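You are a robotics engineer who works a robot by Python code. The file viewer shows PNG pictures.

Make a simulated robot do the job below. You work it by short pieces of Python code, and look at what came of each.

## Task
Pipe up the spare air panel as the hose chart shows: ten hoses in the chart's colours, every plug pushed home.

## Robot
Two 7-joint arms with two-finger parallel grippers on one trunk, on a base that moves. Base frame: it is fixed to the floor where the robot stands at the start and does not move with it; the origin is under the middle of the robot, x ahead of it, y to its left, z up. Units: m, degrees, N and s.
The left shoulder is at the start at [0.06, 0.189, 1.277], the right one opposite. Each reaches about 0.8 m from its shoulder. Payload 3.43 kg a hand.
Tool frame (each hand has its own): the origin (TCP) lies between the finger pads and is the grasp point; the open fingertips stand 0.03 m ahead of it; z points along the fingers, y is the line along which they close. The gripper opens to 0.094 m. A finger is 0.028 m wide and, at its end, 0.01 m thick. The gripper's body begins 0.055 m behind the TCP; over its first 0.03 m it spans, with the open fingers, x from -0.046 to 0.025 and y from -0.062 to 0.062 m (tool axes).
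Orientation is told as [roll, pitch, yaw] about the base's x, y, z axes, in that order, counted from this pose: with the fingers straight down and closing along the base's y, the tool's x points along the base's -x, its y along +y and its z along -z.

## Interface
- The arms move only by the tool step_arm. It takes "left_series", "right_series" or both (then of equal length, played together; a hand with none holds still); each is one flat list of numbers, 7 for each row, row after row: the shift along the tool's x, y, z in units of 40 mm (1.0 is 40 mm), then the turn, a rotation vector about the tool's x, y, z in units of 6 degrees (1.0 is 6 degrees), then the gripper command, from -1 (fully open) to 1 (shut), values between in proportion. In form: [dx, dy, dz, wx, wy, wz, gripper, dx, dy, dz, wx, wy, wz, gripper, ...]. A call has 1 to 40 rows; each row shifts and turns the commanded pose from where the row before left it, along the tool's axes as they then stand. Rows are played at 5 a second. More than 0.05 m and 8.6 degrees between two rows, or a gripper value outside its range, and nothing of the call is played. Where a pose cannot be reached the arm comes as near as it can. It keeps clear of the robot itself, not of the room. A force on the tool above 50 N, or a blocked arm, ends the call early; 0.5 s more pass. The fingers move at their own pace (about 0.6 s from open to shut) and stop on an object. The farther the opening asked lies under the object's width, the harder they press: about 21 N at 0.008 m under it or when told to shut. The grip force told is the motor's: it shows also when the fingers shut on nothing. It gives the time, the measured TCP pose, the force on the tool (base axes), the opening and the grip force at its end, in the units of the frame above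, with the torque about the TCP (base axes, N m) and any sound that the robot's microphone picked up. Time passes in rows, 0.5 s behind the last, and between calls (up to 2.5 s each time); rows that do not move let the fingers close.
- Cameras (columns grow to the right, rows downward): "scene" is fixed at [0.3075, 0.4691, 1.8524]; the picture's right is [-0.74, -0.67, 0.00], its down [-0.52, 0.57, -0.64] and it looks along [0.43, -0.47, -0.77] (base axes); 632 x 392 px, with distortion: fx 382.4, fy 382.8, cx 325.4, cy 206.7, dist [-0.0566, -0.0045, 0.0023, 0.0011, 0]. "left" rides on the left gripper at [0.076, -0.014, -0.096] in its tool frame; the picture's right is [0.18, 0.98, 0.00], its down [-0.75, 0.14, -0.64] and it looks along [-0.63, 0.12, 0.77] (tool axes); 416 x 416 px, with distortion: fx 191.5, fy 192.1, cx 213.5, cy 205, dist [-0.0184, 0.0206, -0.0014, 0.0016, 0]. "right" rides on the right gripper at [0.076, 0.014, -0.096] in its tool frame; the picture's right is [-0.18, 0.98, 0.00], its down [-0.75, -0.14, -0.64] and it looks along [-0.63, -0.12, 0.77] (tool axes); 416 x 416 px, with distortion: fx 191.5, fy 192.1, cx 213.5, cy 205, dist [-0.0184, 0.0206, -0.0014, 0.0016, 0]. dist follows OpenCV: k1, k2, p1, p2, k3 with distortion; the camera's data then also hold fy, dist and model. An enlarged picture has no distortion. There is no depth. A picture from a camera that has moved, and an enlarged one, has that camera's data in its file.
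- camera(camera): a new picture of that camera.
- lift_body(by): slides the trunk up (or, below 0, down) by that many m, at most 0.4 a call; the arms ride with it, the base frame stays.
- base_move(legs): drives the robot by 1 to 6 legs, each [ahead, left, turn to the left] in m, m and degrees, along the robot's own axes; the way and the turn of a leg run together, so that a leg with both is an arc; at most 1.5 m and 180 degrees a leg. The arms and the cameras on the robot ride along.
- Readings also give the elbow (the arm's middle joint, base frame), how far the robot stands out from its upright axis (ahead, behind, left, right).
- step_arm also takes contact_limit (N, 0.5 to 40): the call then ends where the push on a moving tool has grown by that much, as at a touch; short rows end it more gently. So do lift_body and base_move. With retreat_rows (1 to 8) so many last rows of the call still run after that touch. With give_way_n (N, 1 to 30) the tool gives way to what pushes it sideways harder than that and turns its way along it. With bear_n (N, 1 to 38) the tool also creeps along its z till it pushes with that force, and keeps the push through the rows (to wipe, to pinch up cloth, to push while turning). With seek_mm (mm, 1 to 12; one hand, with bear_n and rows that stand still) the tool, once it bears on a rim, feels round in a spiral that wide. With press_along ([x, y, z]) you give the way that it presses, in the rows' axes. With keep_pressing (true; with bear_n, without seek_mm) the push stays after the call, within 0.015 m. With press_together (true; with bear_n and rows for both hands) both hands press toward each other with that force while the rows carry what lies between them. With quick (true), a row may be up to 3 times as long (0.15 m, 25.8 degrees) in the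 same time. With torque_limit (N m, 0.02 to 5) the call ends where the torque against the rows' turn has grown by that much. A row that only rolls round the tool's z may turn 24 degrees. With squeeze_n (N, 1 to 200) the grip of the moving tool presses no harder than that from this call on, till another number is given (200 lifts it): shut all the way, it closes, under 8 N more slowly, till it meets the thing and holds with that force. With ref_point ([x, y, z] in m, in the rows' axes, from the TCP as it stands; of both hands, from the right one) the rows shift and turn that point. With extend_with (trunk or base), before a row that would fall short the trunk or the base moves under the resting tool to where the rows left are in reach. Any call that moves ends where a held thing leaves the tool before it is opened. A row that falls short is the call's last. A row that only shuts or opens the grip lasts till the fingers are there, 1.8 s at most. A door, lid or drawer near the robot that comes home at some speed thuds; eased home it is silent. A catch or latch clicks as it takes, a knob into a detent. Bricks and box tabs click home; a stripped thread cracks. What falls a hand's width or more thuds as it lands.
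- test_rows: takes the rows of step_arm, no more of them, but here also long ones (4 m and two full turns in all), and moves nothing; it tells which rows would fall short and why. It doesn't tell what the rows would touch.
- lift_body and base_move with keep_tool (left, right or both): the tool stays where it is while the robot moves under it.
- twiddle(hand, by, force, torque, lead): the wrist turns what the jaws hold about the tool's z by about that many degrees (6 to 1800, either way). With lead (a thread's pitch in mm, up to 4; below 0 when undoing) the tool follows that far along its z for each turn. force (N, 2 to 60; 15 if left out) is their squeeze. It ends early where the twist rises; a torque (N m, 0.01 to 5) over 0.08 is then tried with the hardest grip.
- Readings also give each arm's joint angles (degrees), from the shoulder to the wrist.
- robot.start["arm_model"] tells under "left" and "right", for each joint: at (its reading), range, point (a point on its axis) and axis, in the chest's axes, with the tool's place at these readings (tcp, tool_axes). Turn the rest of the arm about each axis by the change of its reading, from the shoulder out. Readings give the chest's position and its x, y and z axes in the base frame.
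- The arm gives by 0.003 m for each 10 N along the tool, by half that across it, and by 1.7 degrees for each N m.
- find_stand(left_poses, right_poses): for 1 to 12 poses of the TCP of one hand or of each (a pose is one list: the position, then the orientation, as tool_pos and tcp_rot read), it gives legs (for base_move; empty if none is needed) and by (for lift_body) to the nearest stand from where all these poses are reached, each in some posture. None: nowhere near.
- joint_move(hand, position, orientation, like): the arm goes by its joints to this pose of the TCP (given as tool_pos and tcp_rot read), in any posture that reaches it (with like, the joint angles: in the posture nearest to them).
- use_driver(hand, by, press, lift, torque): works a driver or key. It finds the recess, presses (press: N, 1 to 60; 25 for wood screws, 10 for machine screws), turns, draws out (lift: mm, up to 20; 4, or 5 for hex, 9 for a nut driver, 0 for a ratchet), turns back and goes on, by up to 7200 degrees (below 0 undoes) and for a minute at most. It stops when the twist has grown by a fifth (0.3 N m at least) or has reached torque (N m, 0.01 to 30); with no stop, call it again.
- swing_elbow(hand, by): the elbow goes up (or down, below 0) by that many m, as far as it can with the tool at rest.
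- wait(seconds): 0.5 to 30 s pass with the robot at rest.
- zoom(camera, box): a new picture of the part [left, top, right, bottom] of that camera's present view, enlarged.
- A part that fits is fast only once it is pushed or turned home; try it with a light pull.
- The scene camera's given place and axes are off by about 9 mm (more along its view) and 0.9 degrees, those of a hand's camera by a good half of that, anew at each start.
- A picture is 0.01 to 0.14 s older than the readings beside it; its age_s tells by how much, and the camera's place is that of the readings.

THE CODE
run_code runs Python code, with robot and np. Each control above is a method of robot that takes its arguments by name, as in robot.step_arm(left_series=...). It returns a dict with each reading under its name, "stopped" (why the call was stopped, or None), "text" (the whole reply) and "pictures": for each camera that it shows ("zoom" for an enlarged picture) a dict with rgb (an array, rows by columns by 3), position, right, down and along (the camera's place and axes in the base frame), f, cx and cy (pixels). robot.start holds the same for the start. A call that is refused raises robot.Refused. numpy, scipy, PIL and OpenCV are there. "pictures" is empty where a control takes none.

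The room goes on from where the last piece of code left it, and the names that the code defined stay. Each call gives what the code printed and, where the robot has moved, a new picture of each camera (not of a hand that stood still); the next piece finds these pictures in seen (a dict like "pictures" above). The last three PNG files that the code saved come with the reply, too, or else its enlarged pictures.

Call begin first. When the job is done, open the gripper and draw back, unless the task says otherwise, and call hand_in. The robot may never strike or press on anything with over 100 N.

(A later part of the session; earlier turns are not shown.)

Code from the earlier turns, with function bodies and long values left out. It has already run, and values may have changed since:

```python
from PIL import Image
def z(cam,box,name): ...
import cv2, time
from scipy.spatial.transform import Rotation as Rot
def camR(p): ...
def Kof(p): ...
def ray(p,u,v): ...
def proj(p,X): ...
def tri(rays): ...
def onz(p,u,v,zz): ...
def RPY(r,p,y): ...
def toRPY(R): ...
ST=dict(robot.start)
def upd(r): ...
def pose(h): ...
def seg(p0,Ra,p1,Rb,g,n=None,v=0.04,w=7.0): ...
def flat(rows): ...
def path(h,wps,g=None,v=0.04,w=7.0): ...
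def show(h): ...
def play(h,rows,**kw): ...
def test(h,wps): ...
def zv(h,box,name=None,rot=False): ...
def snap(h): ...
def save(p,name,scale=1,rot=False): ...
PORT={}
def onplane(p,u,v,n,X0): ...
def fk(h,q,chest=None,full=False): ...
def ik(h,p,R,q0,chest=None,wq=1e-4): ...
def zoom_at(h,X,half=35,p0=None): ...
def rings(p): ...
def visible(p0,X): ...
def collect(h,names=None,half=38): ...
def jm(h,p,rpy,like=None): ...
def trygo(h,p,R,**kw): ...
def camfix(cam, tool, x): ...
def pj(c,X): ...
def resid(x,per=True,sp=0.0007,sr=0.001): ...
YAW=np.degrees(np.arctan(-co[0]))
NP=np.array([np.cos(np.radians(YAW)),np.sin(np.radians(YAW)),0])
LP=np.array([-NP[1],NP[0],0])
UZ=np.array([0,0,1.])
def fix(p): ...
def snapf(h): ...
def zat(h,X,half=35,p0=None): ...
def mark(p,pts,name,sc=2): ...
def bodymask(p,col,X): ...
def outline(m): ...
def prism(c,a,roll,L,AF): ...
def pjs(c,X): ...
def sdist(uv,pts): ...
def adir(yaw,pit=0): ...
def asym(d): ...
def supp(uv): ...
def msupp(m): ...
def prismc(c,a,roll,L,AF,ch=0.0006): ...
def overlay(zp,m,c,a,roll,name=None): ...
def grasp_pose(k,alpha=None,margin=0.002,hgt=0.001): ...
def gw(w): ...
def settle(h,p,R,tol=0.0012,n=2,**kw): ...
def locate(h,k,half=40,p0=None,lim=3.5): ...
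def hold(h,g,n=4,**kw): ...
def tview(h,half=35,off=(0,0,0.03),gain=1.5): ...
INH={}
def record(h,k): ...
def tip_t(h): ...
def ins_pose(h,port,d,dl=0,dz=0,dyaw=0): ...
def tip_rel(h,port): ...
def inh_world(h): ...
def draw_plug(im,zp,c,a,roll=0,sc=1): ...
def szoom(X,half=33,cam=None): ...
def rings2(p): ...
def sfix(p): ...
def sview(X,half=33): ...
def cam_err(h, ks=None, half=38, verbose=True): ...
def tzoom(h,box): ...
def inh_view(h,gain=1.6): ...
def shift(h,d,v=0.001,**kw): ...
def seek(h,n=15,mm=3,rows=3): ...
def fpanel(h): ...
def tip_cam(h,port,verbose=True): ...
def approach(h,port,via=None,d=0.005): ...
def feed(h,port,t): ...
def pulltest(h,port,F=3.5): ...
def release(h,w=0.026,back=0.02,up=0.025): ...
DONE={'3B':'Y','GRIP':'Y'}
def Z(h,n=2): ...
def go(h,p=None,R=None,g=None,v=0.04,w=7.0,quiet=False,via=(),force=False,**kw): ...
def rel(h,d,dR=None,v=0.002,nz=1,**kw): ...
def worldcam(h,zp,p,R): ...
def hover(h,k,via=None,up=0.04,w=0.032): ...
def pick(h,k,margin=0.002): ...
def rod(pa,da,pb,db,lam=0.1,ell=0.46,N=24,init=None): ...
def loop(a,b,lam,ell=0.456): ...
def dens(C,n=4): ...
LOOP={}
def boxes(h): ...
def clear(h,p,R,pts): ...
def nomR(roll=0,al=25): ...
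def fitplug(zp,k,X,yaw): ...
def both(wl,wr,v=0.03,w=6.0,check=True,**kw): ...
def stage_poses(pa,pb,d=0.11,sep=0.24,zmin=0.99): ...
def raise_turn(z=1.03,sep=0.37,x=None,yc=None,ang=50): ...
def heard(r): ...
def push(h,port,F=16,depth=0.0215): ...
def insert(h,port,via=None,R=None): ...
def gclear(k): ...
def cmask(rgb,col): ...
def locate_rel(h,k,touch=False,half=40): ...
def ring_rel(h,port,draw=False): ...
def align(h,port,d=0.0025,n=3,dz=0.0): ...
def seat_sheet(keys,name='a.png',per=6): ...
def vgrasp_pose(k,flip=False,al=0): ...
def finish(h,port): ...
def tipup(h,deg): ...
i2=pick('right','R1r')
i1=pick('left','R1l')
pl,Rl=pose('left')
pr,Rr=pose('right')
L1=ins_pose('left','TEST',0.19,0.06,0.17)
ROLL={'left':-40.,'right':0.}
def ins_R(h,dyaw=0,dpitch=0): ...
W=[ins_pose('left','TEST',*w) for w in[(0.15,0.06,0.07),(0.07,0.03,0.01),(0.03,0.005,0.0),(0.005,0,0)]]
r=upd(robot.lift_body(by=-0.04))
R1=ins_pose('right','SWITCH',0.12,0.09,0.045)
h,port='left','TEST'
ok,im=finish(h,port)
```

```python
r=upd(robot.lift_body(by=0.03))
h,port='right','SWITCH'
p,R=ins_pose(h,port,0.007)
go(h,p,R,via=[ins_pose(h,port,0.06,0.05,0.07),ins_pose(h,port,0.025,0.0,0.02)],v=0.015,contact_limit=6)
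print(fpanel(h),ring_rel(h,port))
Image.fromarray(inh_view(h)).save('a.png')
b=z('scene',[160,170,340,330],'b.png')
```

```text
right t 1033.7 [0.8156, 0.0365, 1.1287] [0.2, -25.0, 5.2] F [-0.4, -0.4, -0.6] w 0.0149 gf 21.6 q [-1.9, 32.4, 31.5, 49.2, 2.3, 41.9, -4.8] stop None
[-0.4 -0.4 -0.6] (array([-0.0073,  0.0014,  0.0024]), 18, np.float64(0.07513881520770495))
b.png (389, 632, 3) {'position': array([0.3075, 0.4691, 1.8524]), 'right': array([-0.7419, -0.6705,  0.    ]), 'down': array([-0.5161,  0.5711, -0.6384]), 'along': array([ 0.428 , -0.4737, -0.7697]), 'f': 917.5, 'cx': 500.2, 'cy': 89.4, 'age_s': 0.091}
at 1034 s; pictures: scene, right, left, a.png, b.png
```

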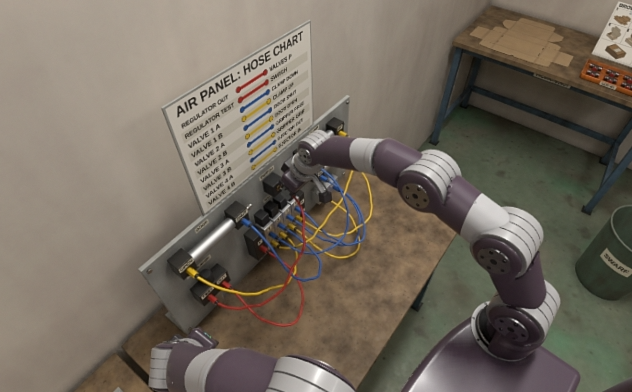

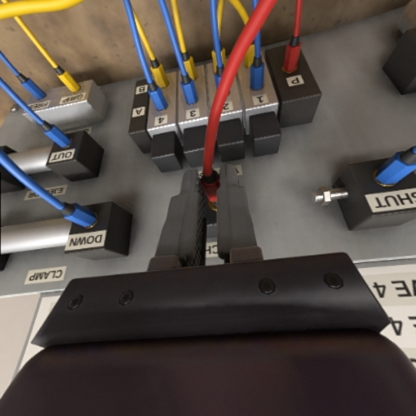

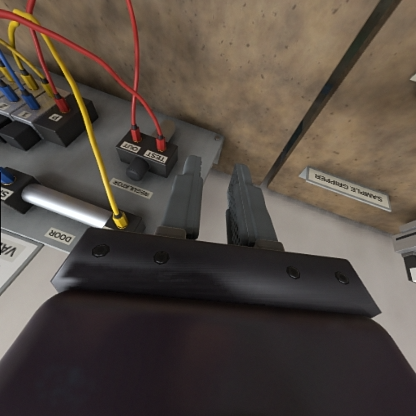

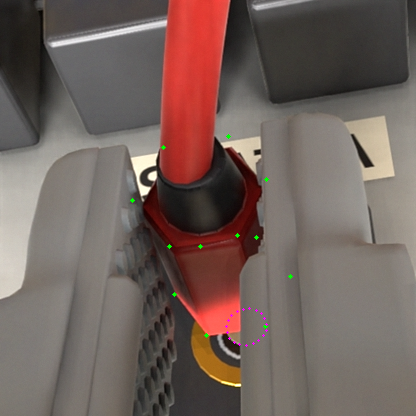

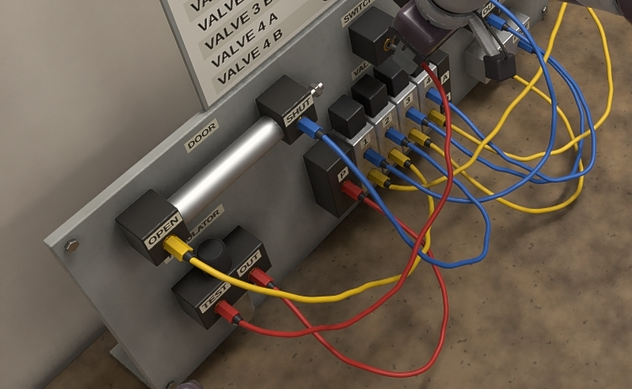

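```python
ok,im=finish(h,port);Image.fromarray(im).save('b.png')
assert ok
release(h,0.024);go(h,pose(h)[0]-NP*0.14+UZ*0.05-LP*0.05,None)
both([((0.54,0.50,1.16),RPY(0,-15,10))],[((0.54,-0.16,1.18),RPY(0,-18,0))])
r=upd(robot.base_move(legs=[[-0.10,-0.10,0]]));print(r['stopped'],ST['robot x, y, heading'])
print(len(DONE),DONE)
seat_sheet(list(DONE),per=5)
```

```text
tip [-7.3  1.4  2.4] rings own 18 0.06
 tip [-1.7 -1.1 -0.4] rings own 13 0.04
 tip [-2.9  1.   0.6] rings own 19 0.08
 tip [-3.8  0.8 -0.1] rings own 19 0.06
STOPPED stopped in row 8 (right hand): the force on the tool changed by as much as was asked; the commanded pose now lies on the row's line, as far along as the tool got
 fed [2.8 0.3 0.5] F [-0.4 -0.9  1. ] [0.0, -24.7, 5.2]
  ring says [2.8 0.8 0.4]
STOPPED stopped in row 15 (right hand): the force on the tool changed by as much as was asked; the commanded pose now lies on the row's line, as far along as the tool got
 pushed [11.5 -1.1 -0.3] F [-8.   0.2  2.4] [0.0, -24.1, 5.2] ['heard: snap'] w 0.0149
 pull test: F 5.6 depth 11.5 -> 11.9
SWITCH OK
right t 1047.4 [0.8147, 0.0348, 1.1535] [0.2, -24.8, 5.0] F [-0.3, -0.5, 0.4] w 0.0238 gf 0.0 q [-1.7, 31.5, 29.2, 49.0, 2.2, 45.7, -4.6] stop None
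right t 1049.1 [0.6787, -0.0282, 1.2027] [0.3, -24.8, 5.0] F [-0.5, -0.2, -1.2] w 0.0238 gf 0.0 q [7.3, -3.3, 41.3, 78.5, 8.4, 39.6, -17.7] stop None
left t 1051.1 [0.5387, 0.4986, 1.1576] [-0.2, -15.3, 10.0] F [0.7, 0.2, 0.3] w 0.024 gf 0.1 q [21.2, -16.1, 42.8, 105.7, 5.9, 32.6, -15.8] stop None
right t 1051.1 [0.545, -0.1599, 1.1777] [-0.3, -18.2, 0.4] F [0.4, -0.4, -0.7] w 0.0238 gf 0.1 q [33.7, -14.3, 44.5, 96.7, 15.9, 38.8, -45.1] stop None
None [0.0595, 0.1035, -0.2]
20 {'3B': 'Y', 'GRIP': 'Y', '3A': 'B', 'FREE': 'B', '4B': 'Y', 'EIN': 'Y', '4A': 'B', 'EOUT': 'B', 'P': 'R', 'ROUT': 'R', '2B': 'Y', 'OPEN': 'Y', '1B': 'Y', 'UP': 'Y', '1A': 'B', 'DOWN': 'B', '2A': 'B', 'SHUT': 'B', 'TEST': 'R', 'SWITCH': 'R'}
at 1053 s; pictures: scene, right, left, b.png, a.png
```

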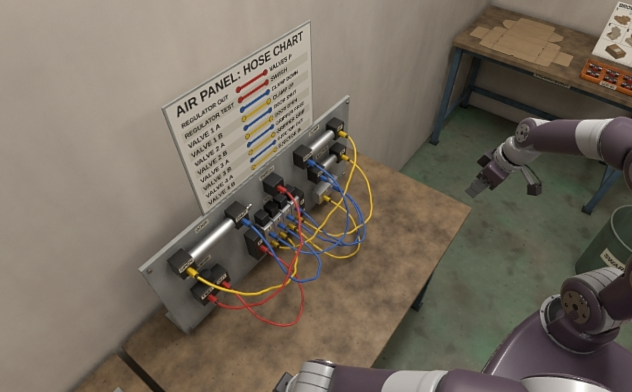

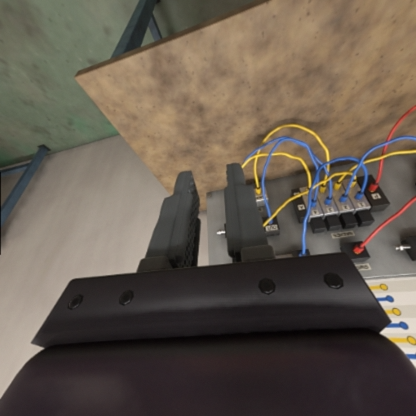

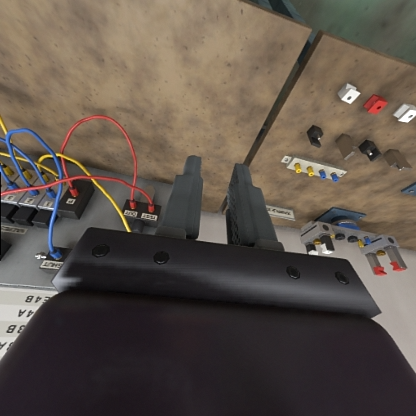

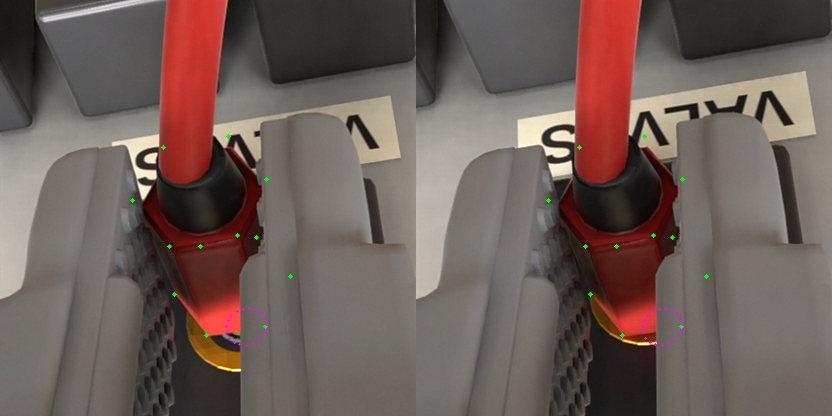

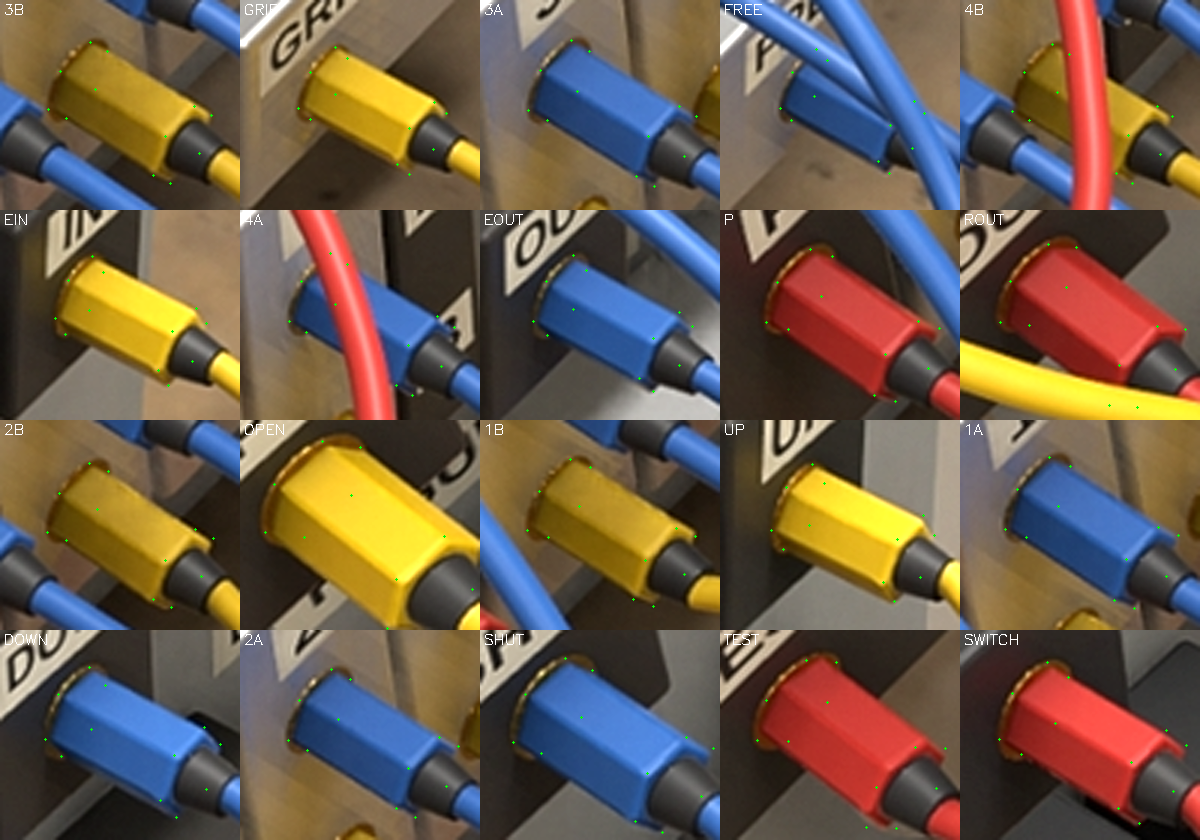

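```python
hold('left',-1,4);hold('right',-1,4)
r=upd(robot.lift_body(by=0.08))
trygo('right',(0.62,-0.02,1.28),RPY(0,-62,5)) or trygo('right',(0.60,-0.05,1.28),RPY(0,-50,5))
p0=snapf('right')
def rectify(p,l0,l1,z0,z1,off,s=1500):
    W=int((l1-l0)*s);H=int((z1-z0)*s);U,V=np.meshgrid(np.arange(W),np.arange(H))
    X=PORT['3B']*[1,1,0]+NP*off+np.outer(l1-U.ravel()/s,LP)+np.outer(z1-V.ravel()/s,UZ)
    uv=pjs(p,X).astype(np.float32);return cv2.remap(p['rgb'],uv[:,0].reshape(H,W),uv[:,1].reshape(H,W),cv2.INTER_CUBIC)
zs=sfix(zv('scene',[150,10,330,225]))
Image.fromarray(rectify(zs,-0.25,0.30,1.12,1.60,0.06,1400)).save('a.png')
b=z('scene',[130,100,390,340],'b.png')
```

```text
NO right hand would fall short: row 7, 8 (row 7: joint 2, 5 at its end (1 is at the shoulder); short by 0.013 m and 2.0 degrees; another posture of the a
right t 1059.4 [0.5994, -0.0473, 1.2814] [0.1, -49.7, 4.8] F [-0.7, -0.1, -0.1] w 0.094 gf 0.1 q [-4.3, -17.0, 63.4, 83.6, 55.4, 0.5, -55.7] stop None
b.png (389, 632, 3) {'position': array([0.3075, 0.4691, 1.8524]), 'right': array([-0.7419, -0.6705,  0.    ]), 'down': array([-0.5161,  0.5711, -0.6384]), 'along': array([ 0.428 , -0.4737, -0.7697]), 'f': 606.9, 'cx': 423.1, 'cy': 173.5, 'age_s': 0.065}
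at 1059 s; pictures: scene, right, left, a.png, b.png
```

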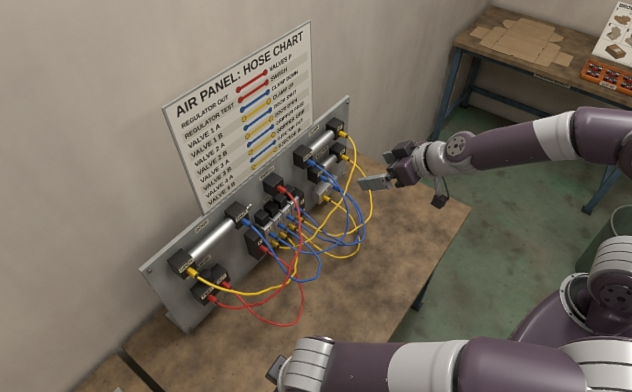

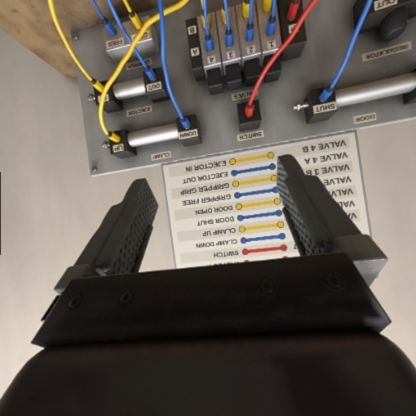

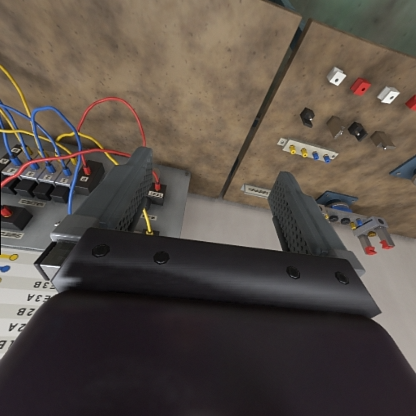

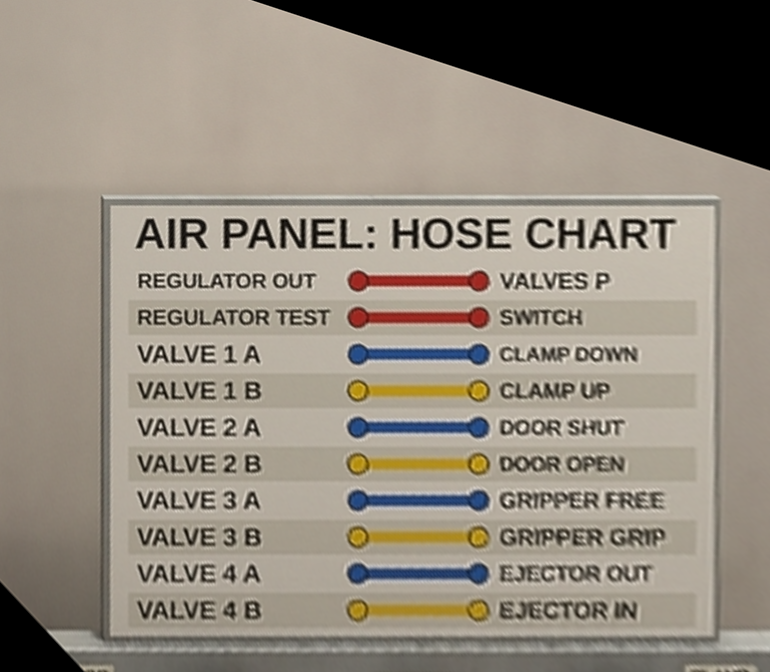

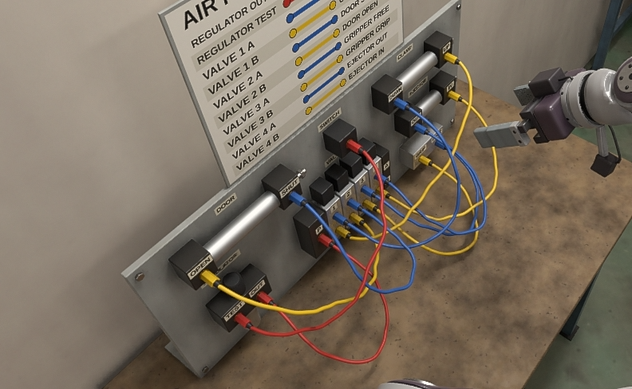

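```python
r=upd(robot.base_move(legs=[[-0.2,0,0]]));print(r['stopped'],ST['robot x, y, heading'])
r=upd(robot.wait(seconds=3));print(heard(r));show('left');show('right')
seat_sheet(list(DONE),per=5)
```

```text
None [-0.134, 0.1048, -0.0]
[]
left t 1064.5 [0.2427, 0.4012, 1.239] [-0.2, -15.2, 9.9] F [0.5, 0.4, -0.1] w 0.0938 gf 0.1 q [21.1, -18.5, 49.0, 102.4, 5.8, 32.2, -15.7] stop None
right t 1064.5 [0.4045, -0.0479, 1.2804] [0.1, -49.7, 4.8] F [0.2, -1.0, 0.4] w 0.094 gf 0.0 q [-4.3, -17.2, 63.7, 83.4, 55.4, 0.6, -55.8] stop None
at 1065 s; pictures: scene, right, left, a.png
```

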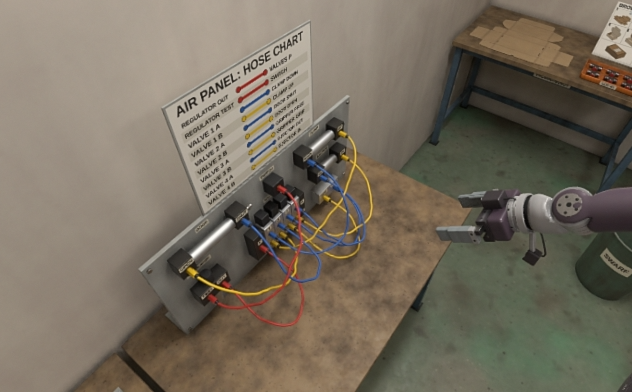

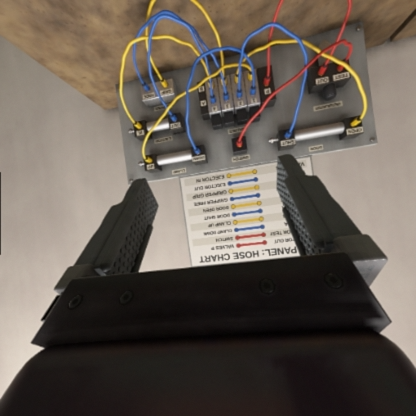

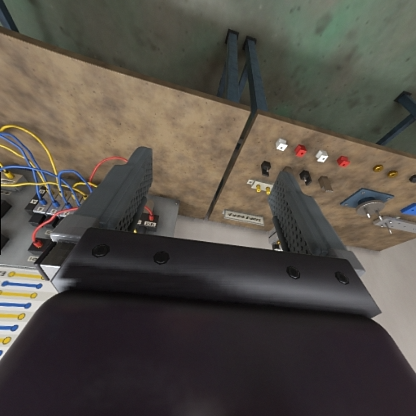

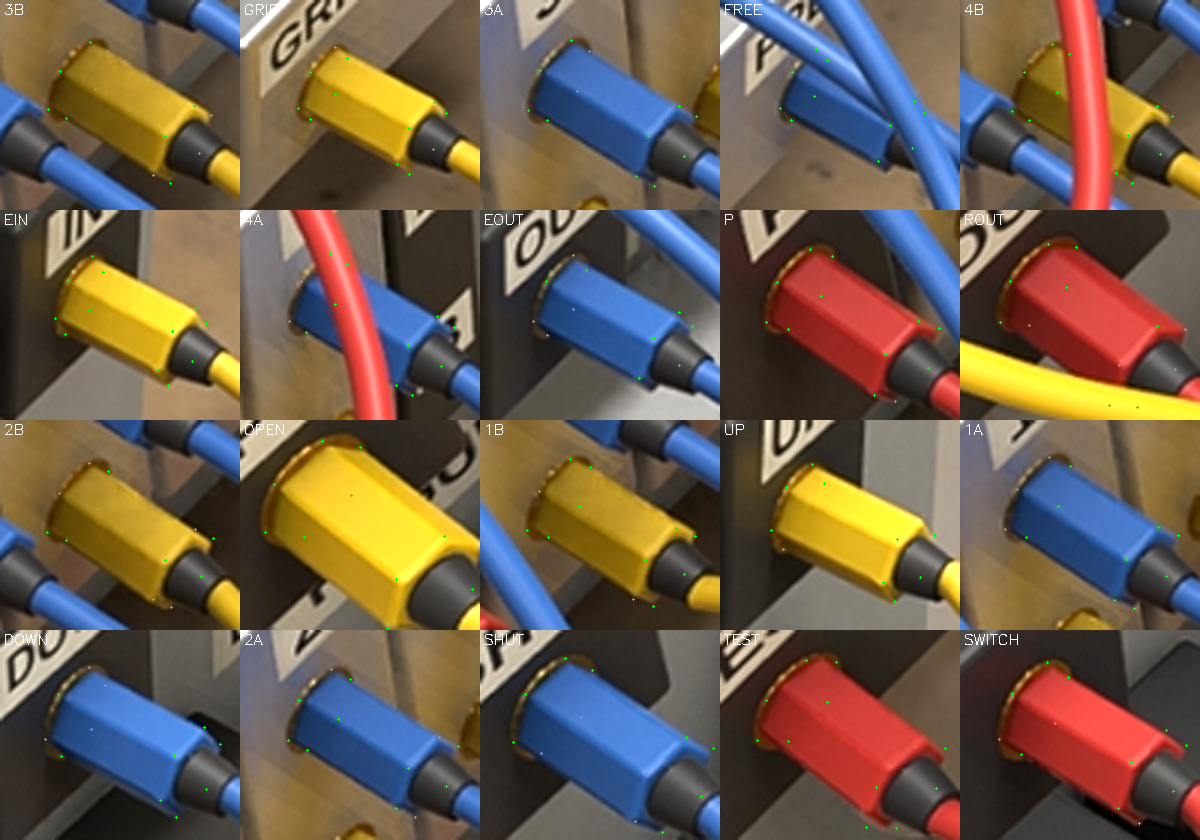

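Request:
hand_in()

```text
Handed in.
```

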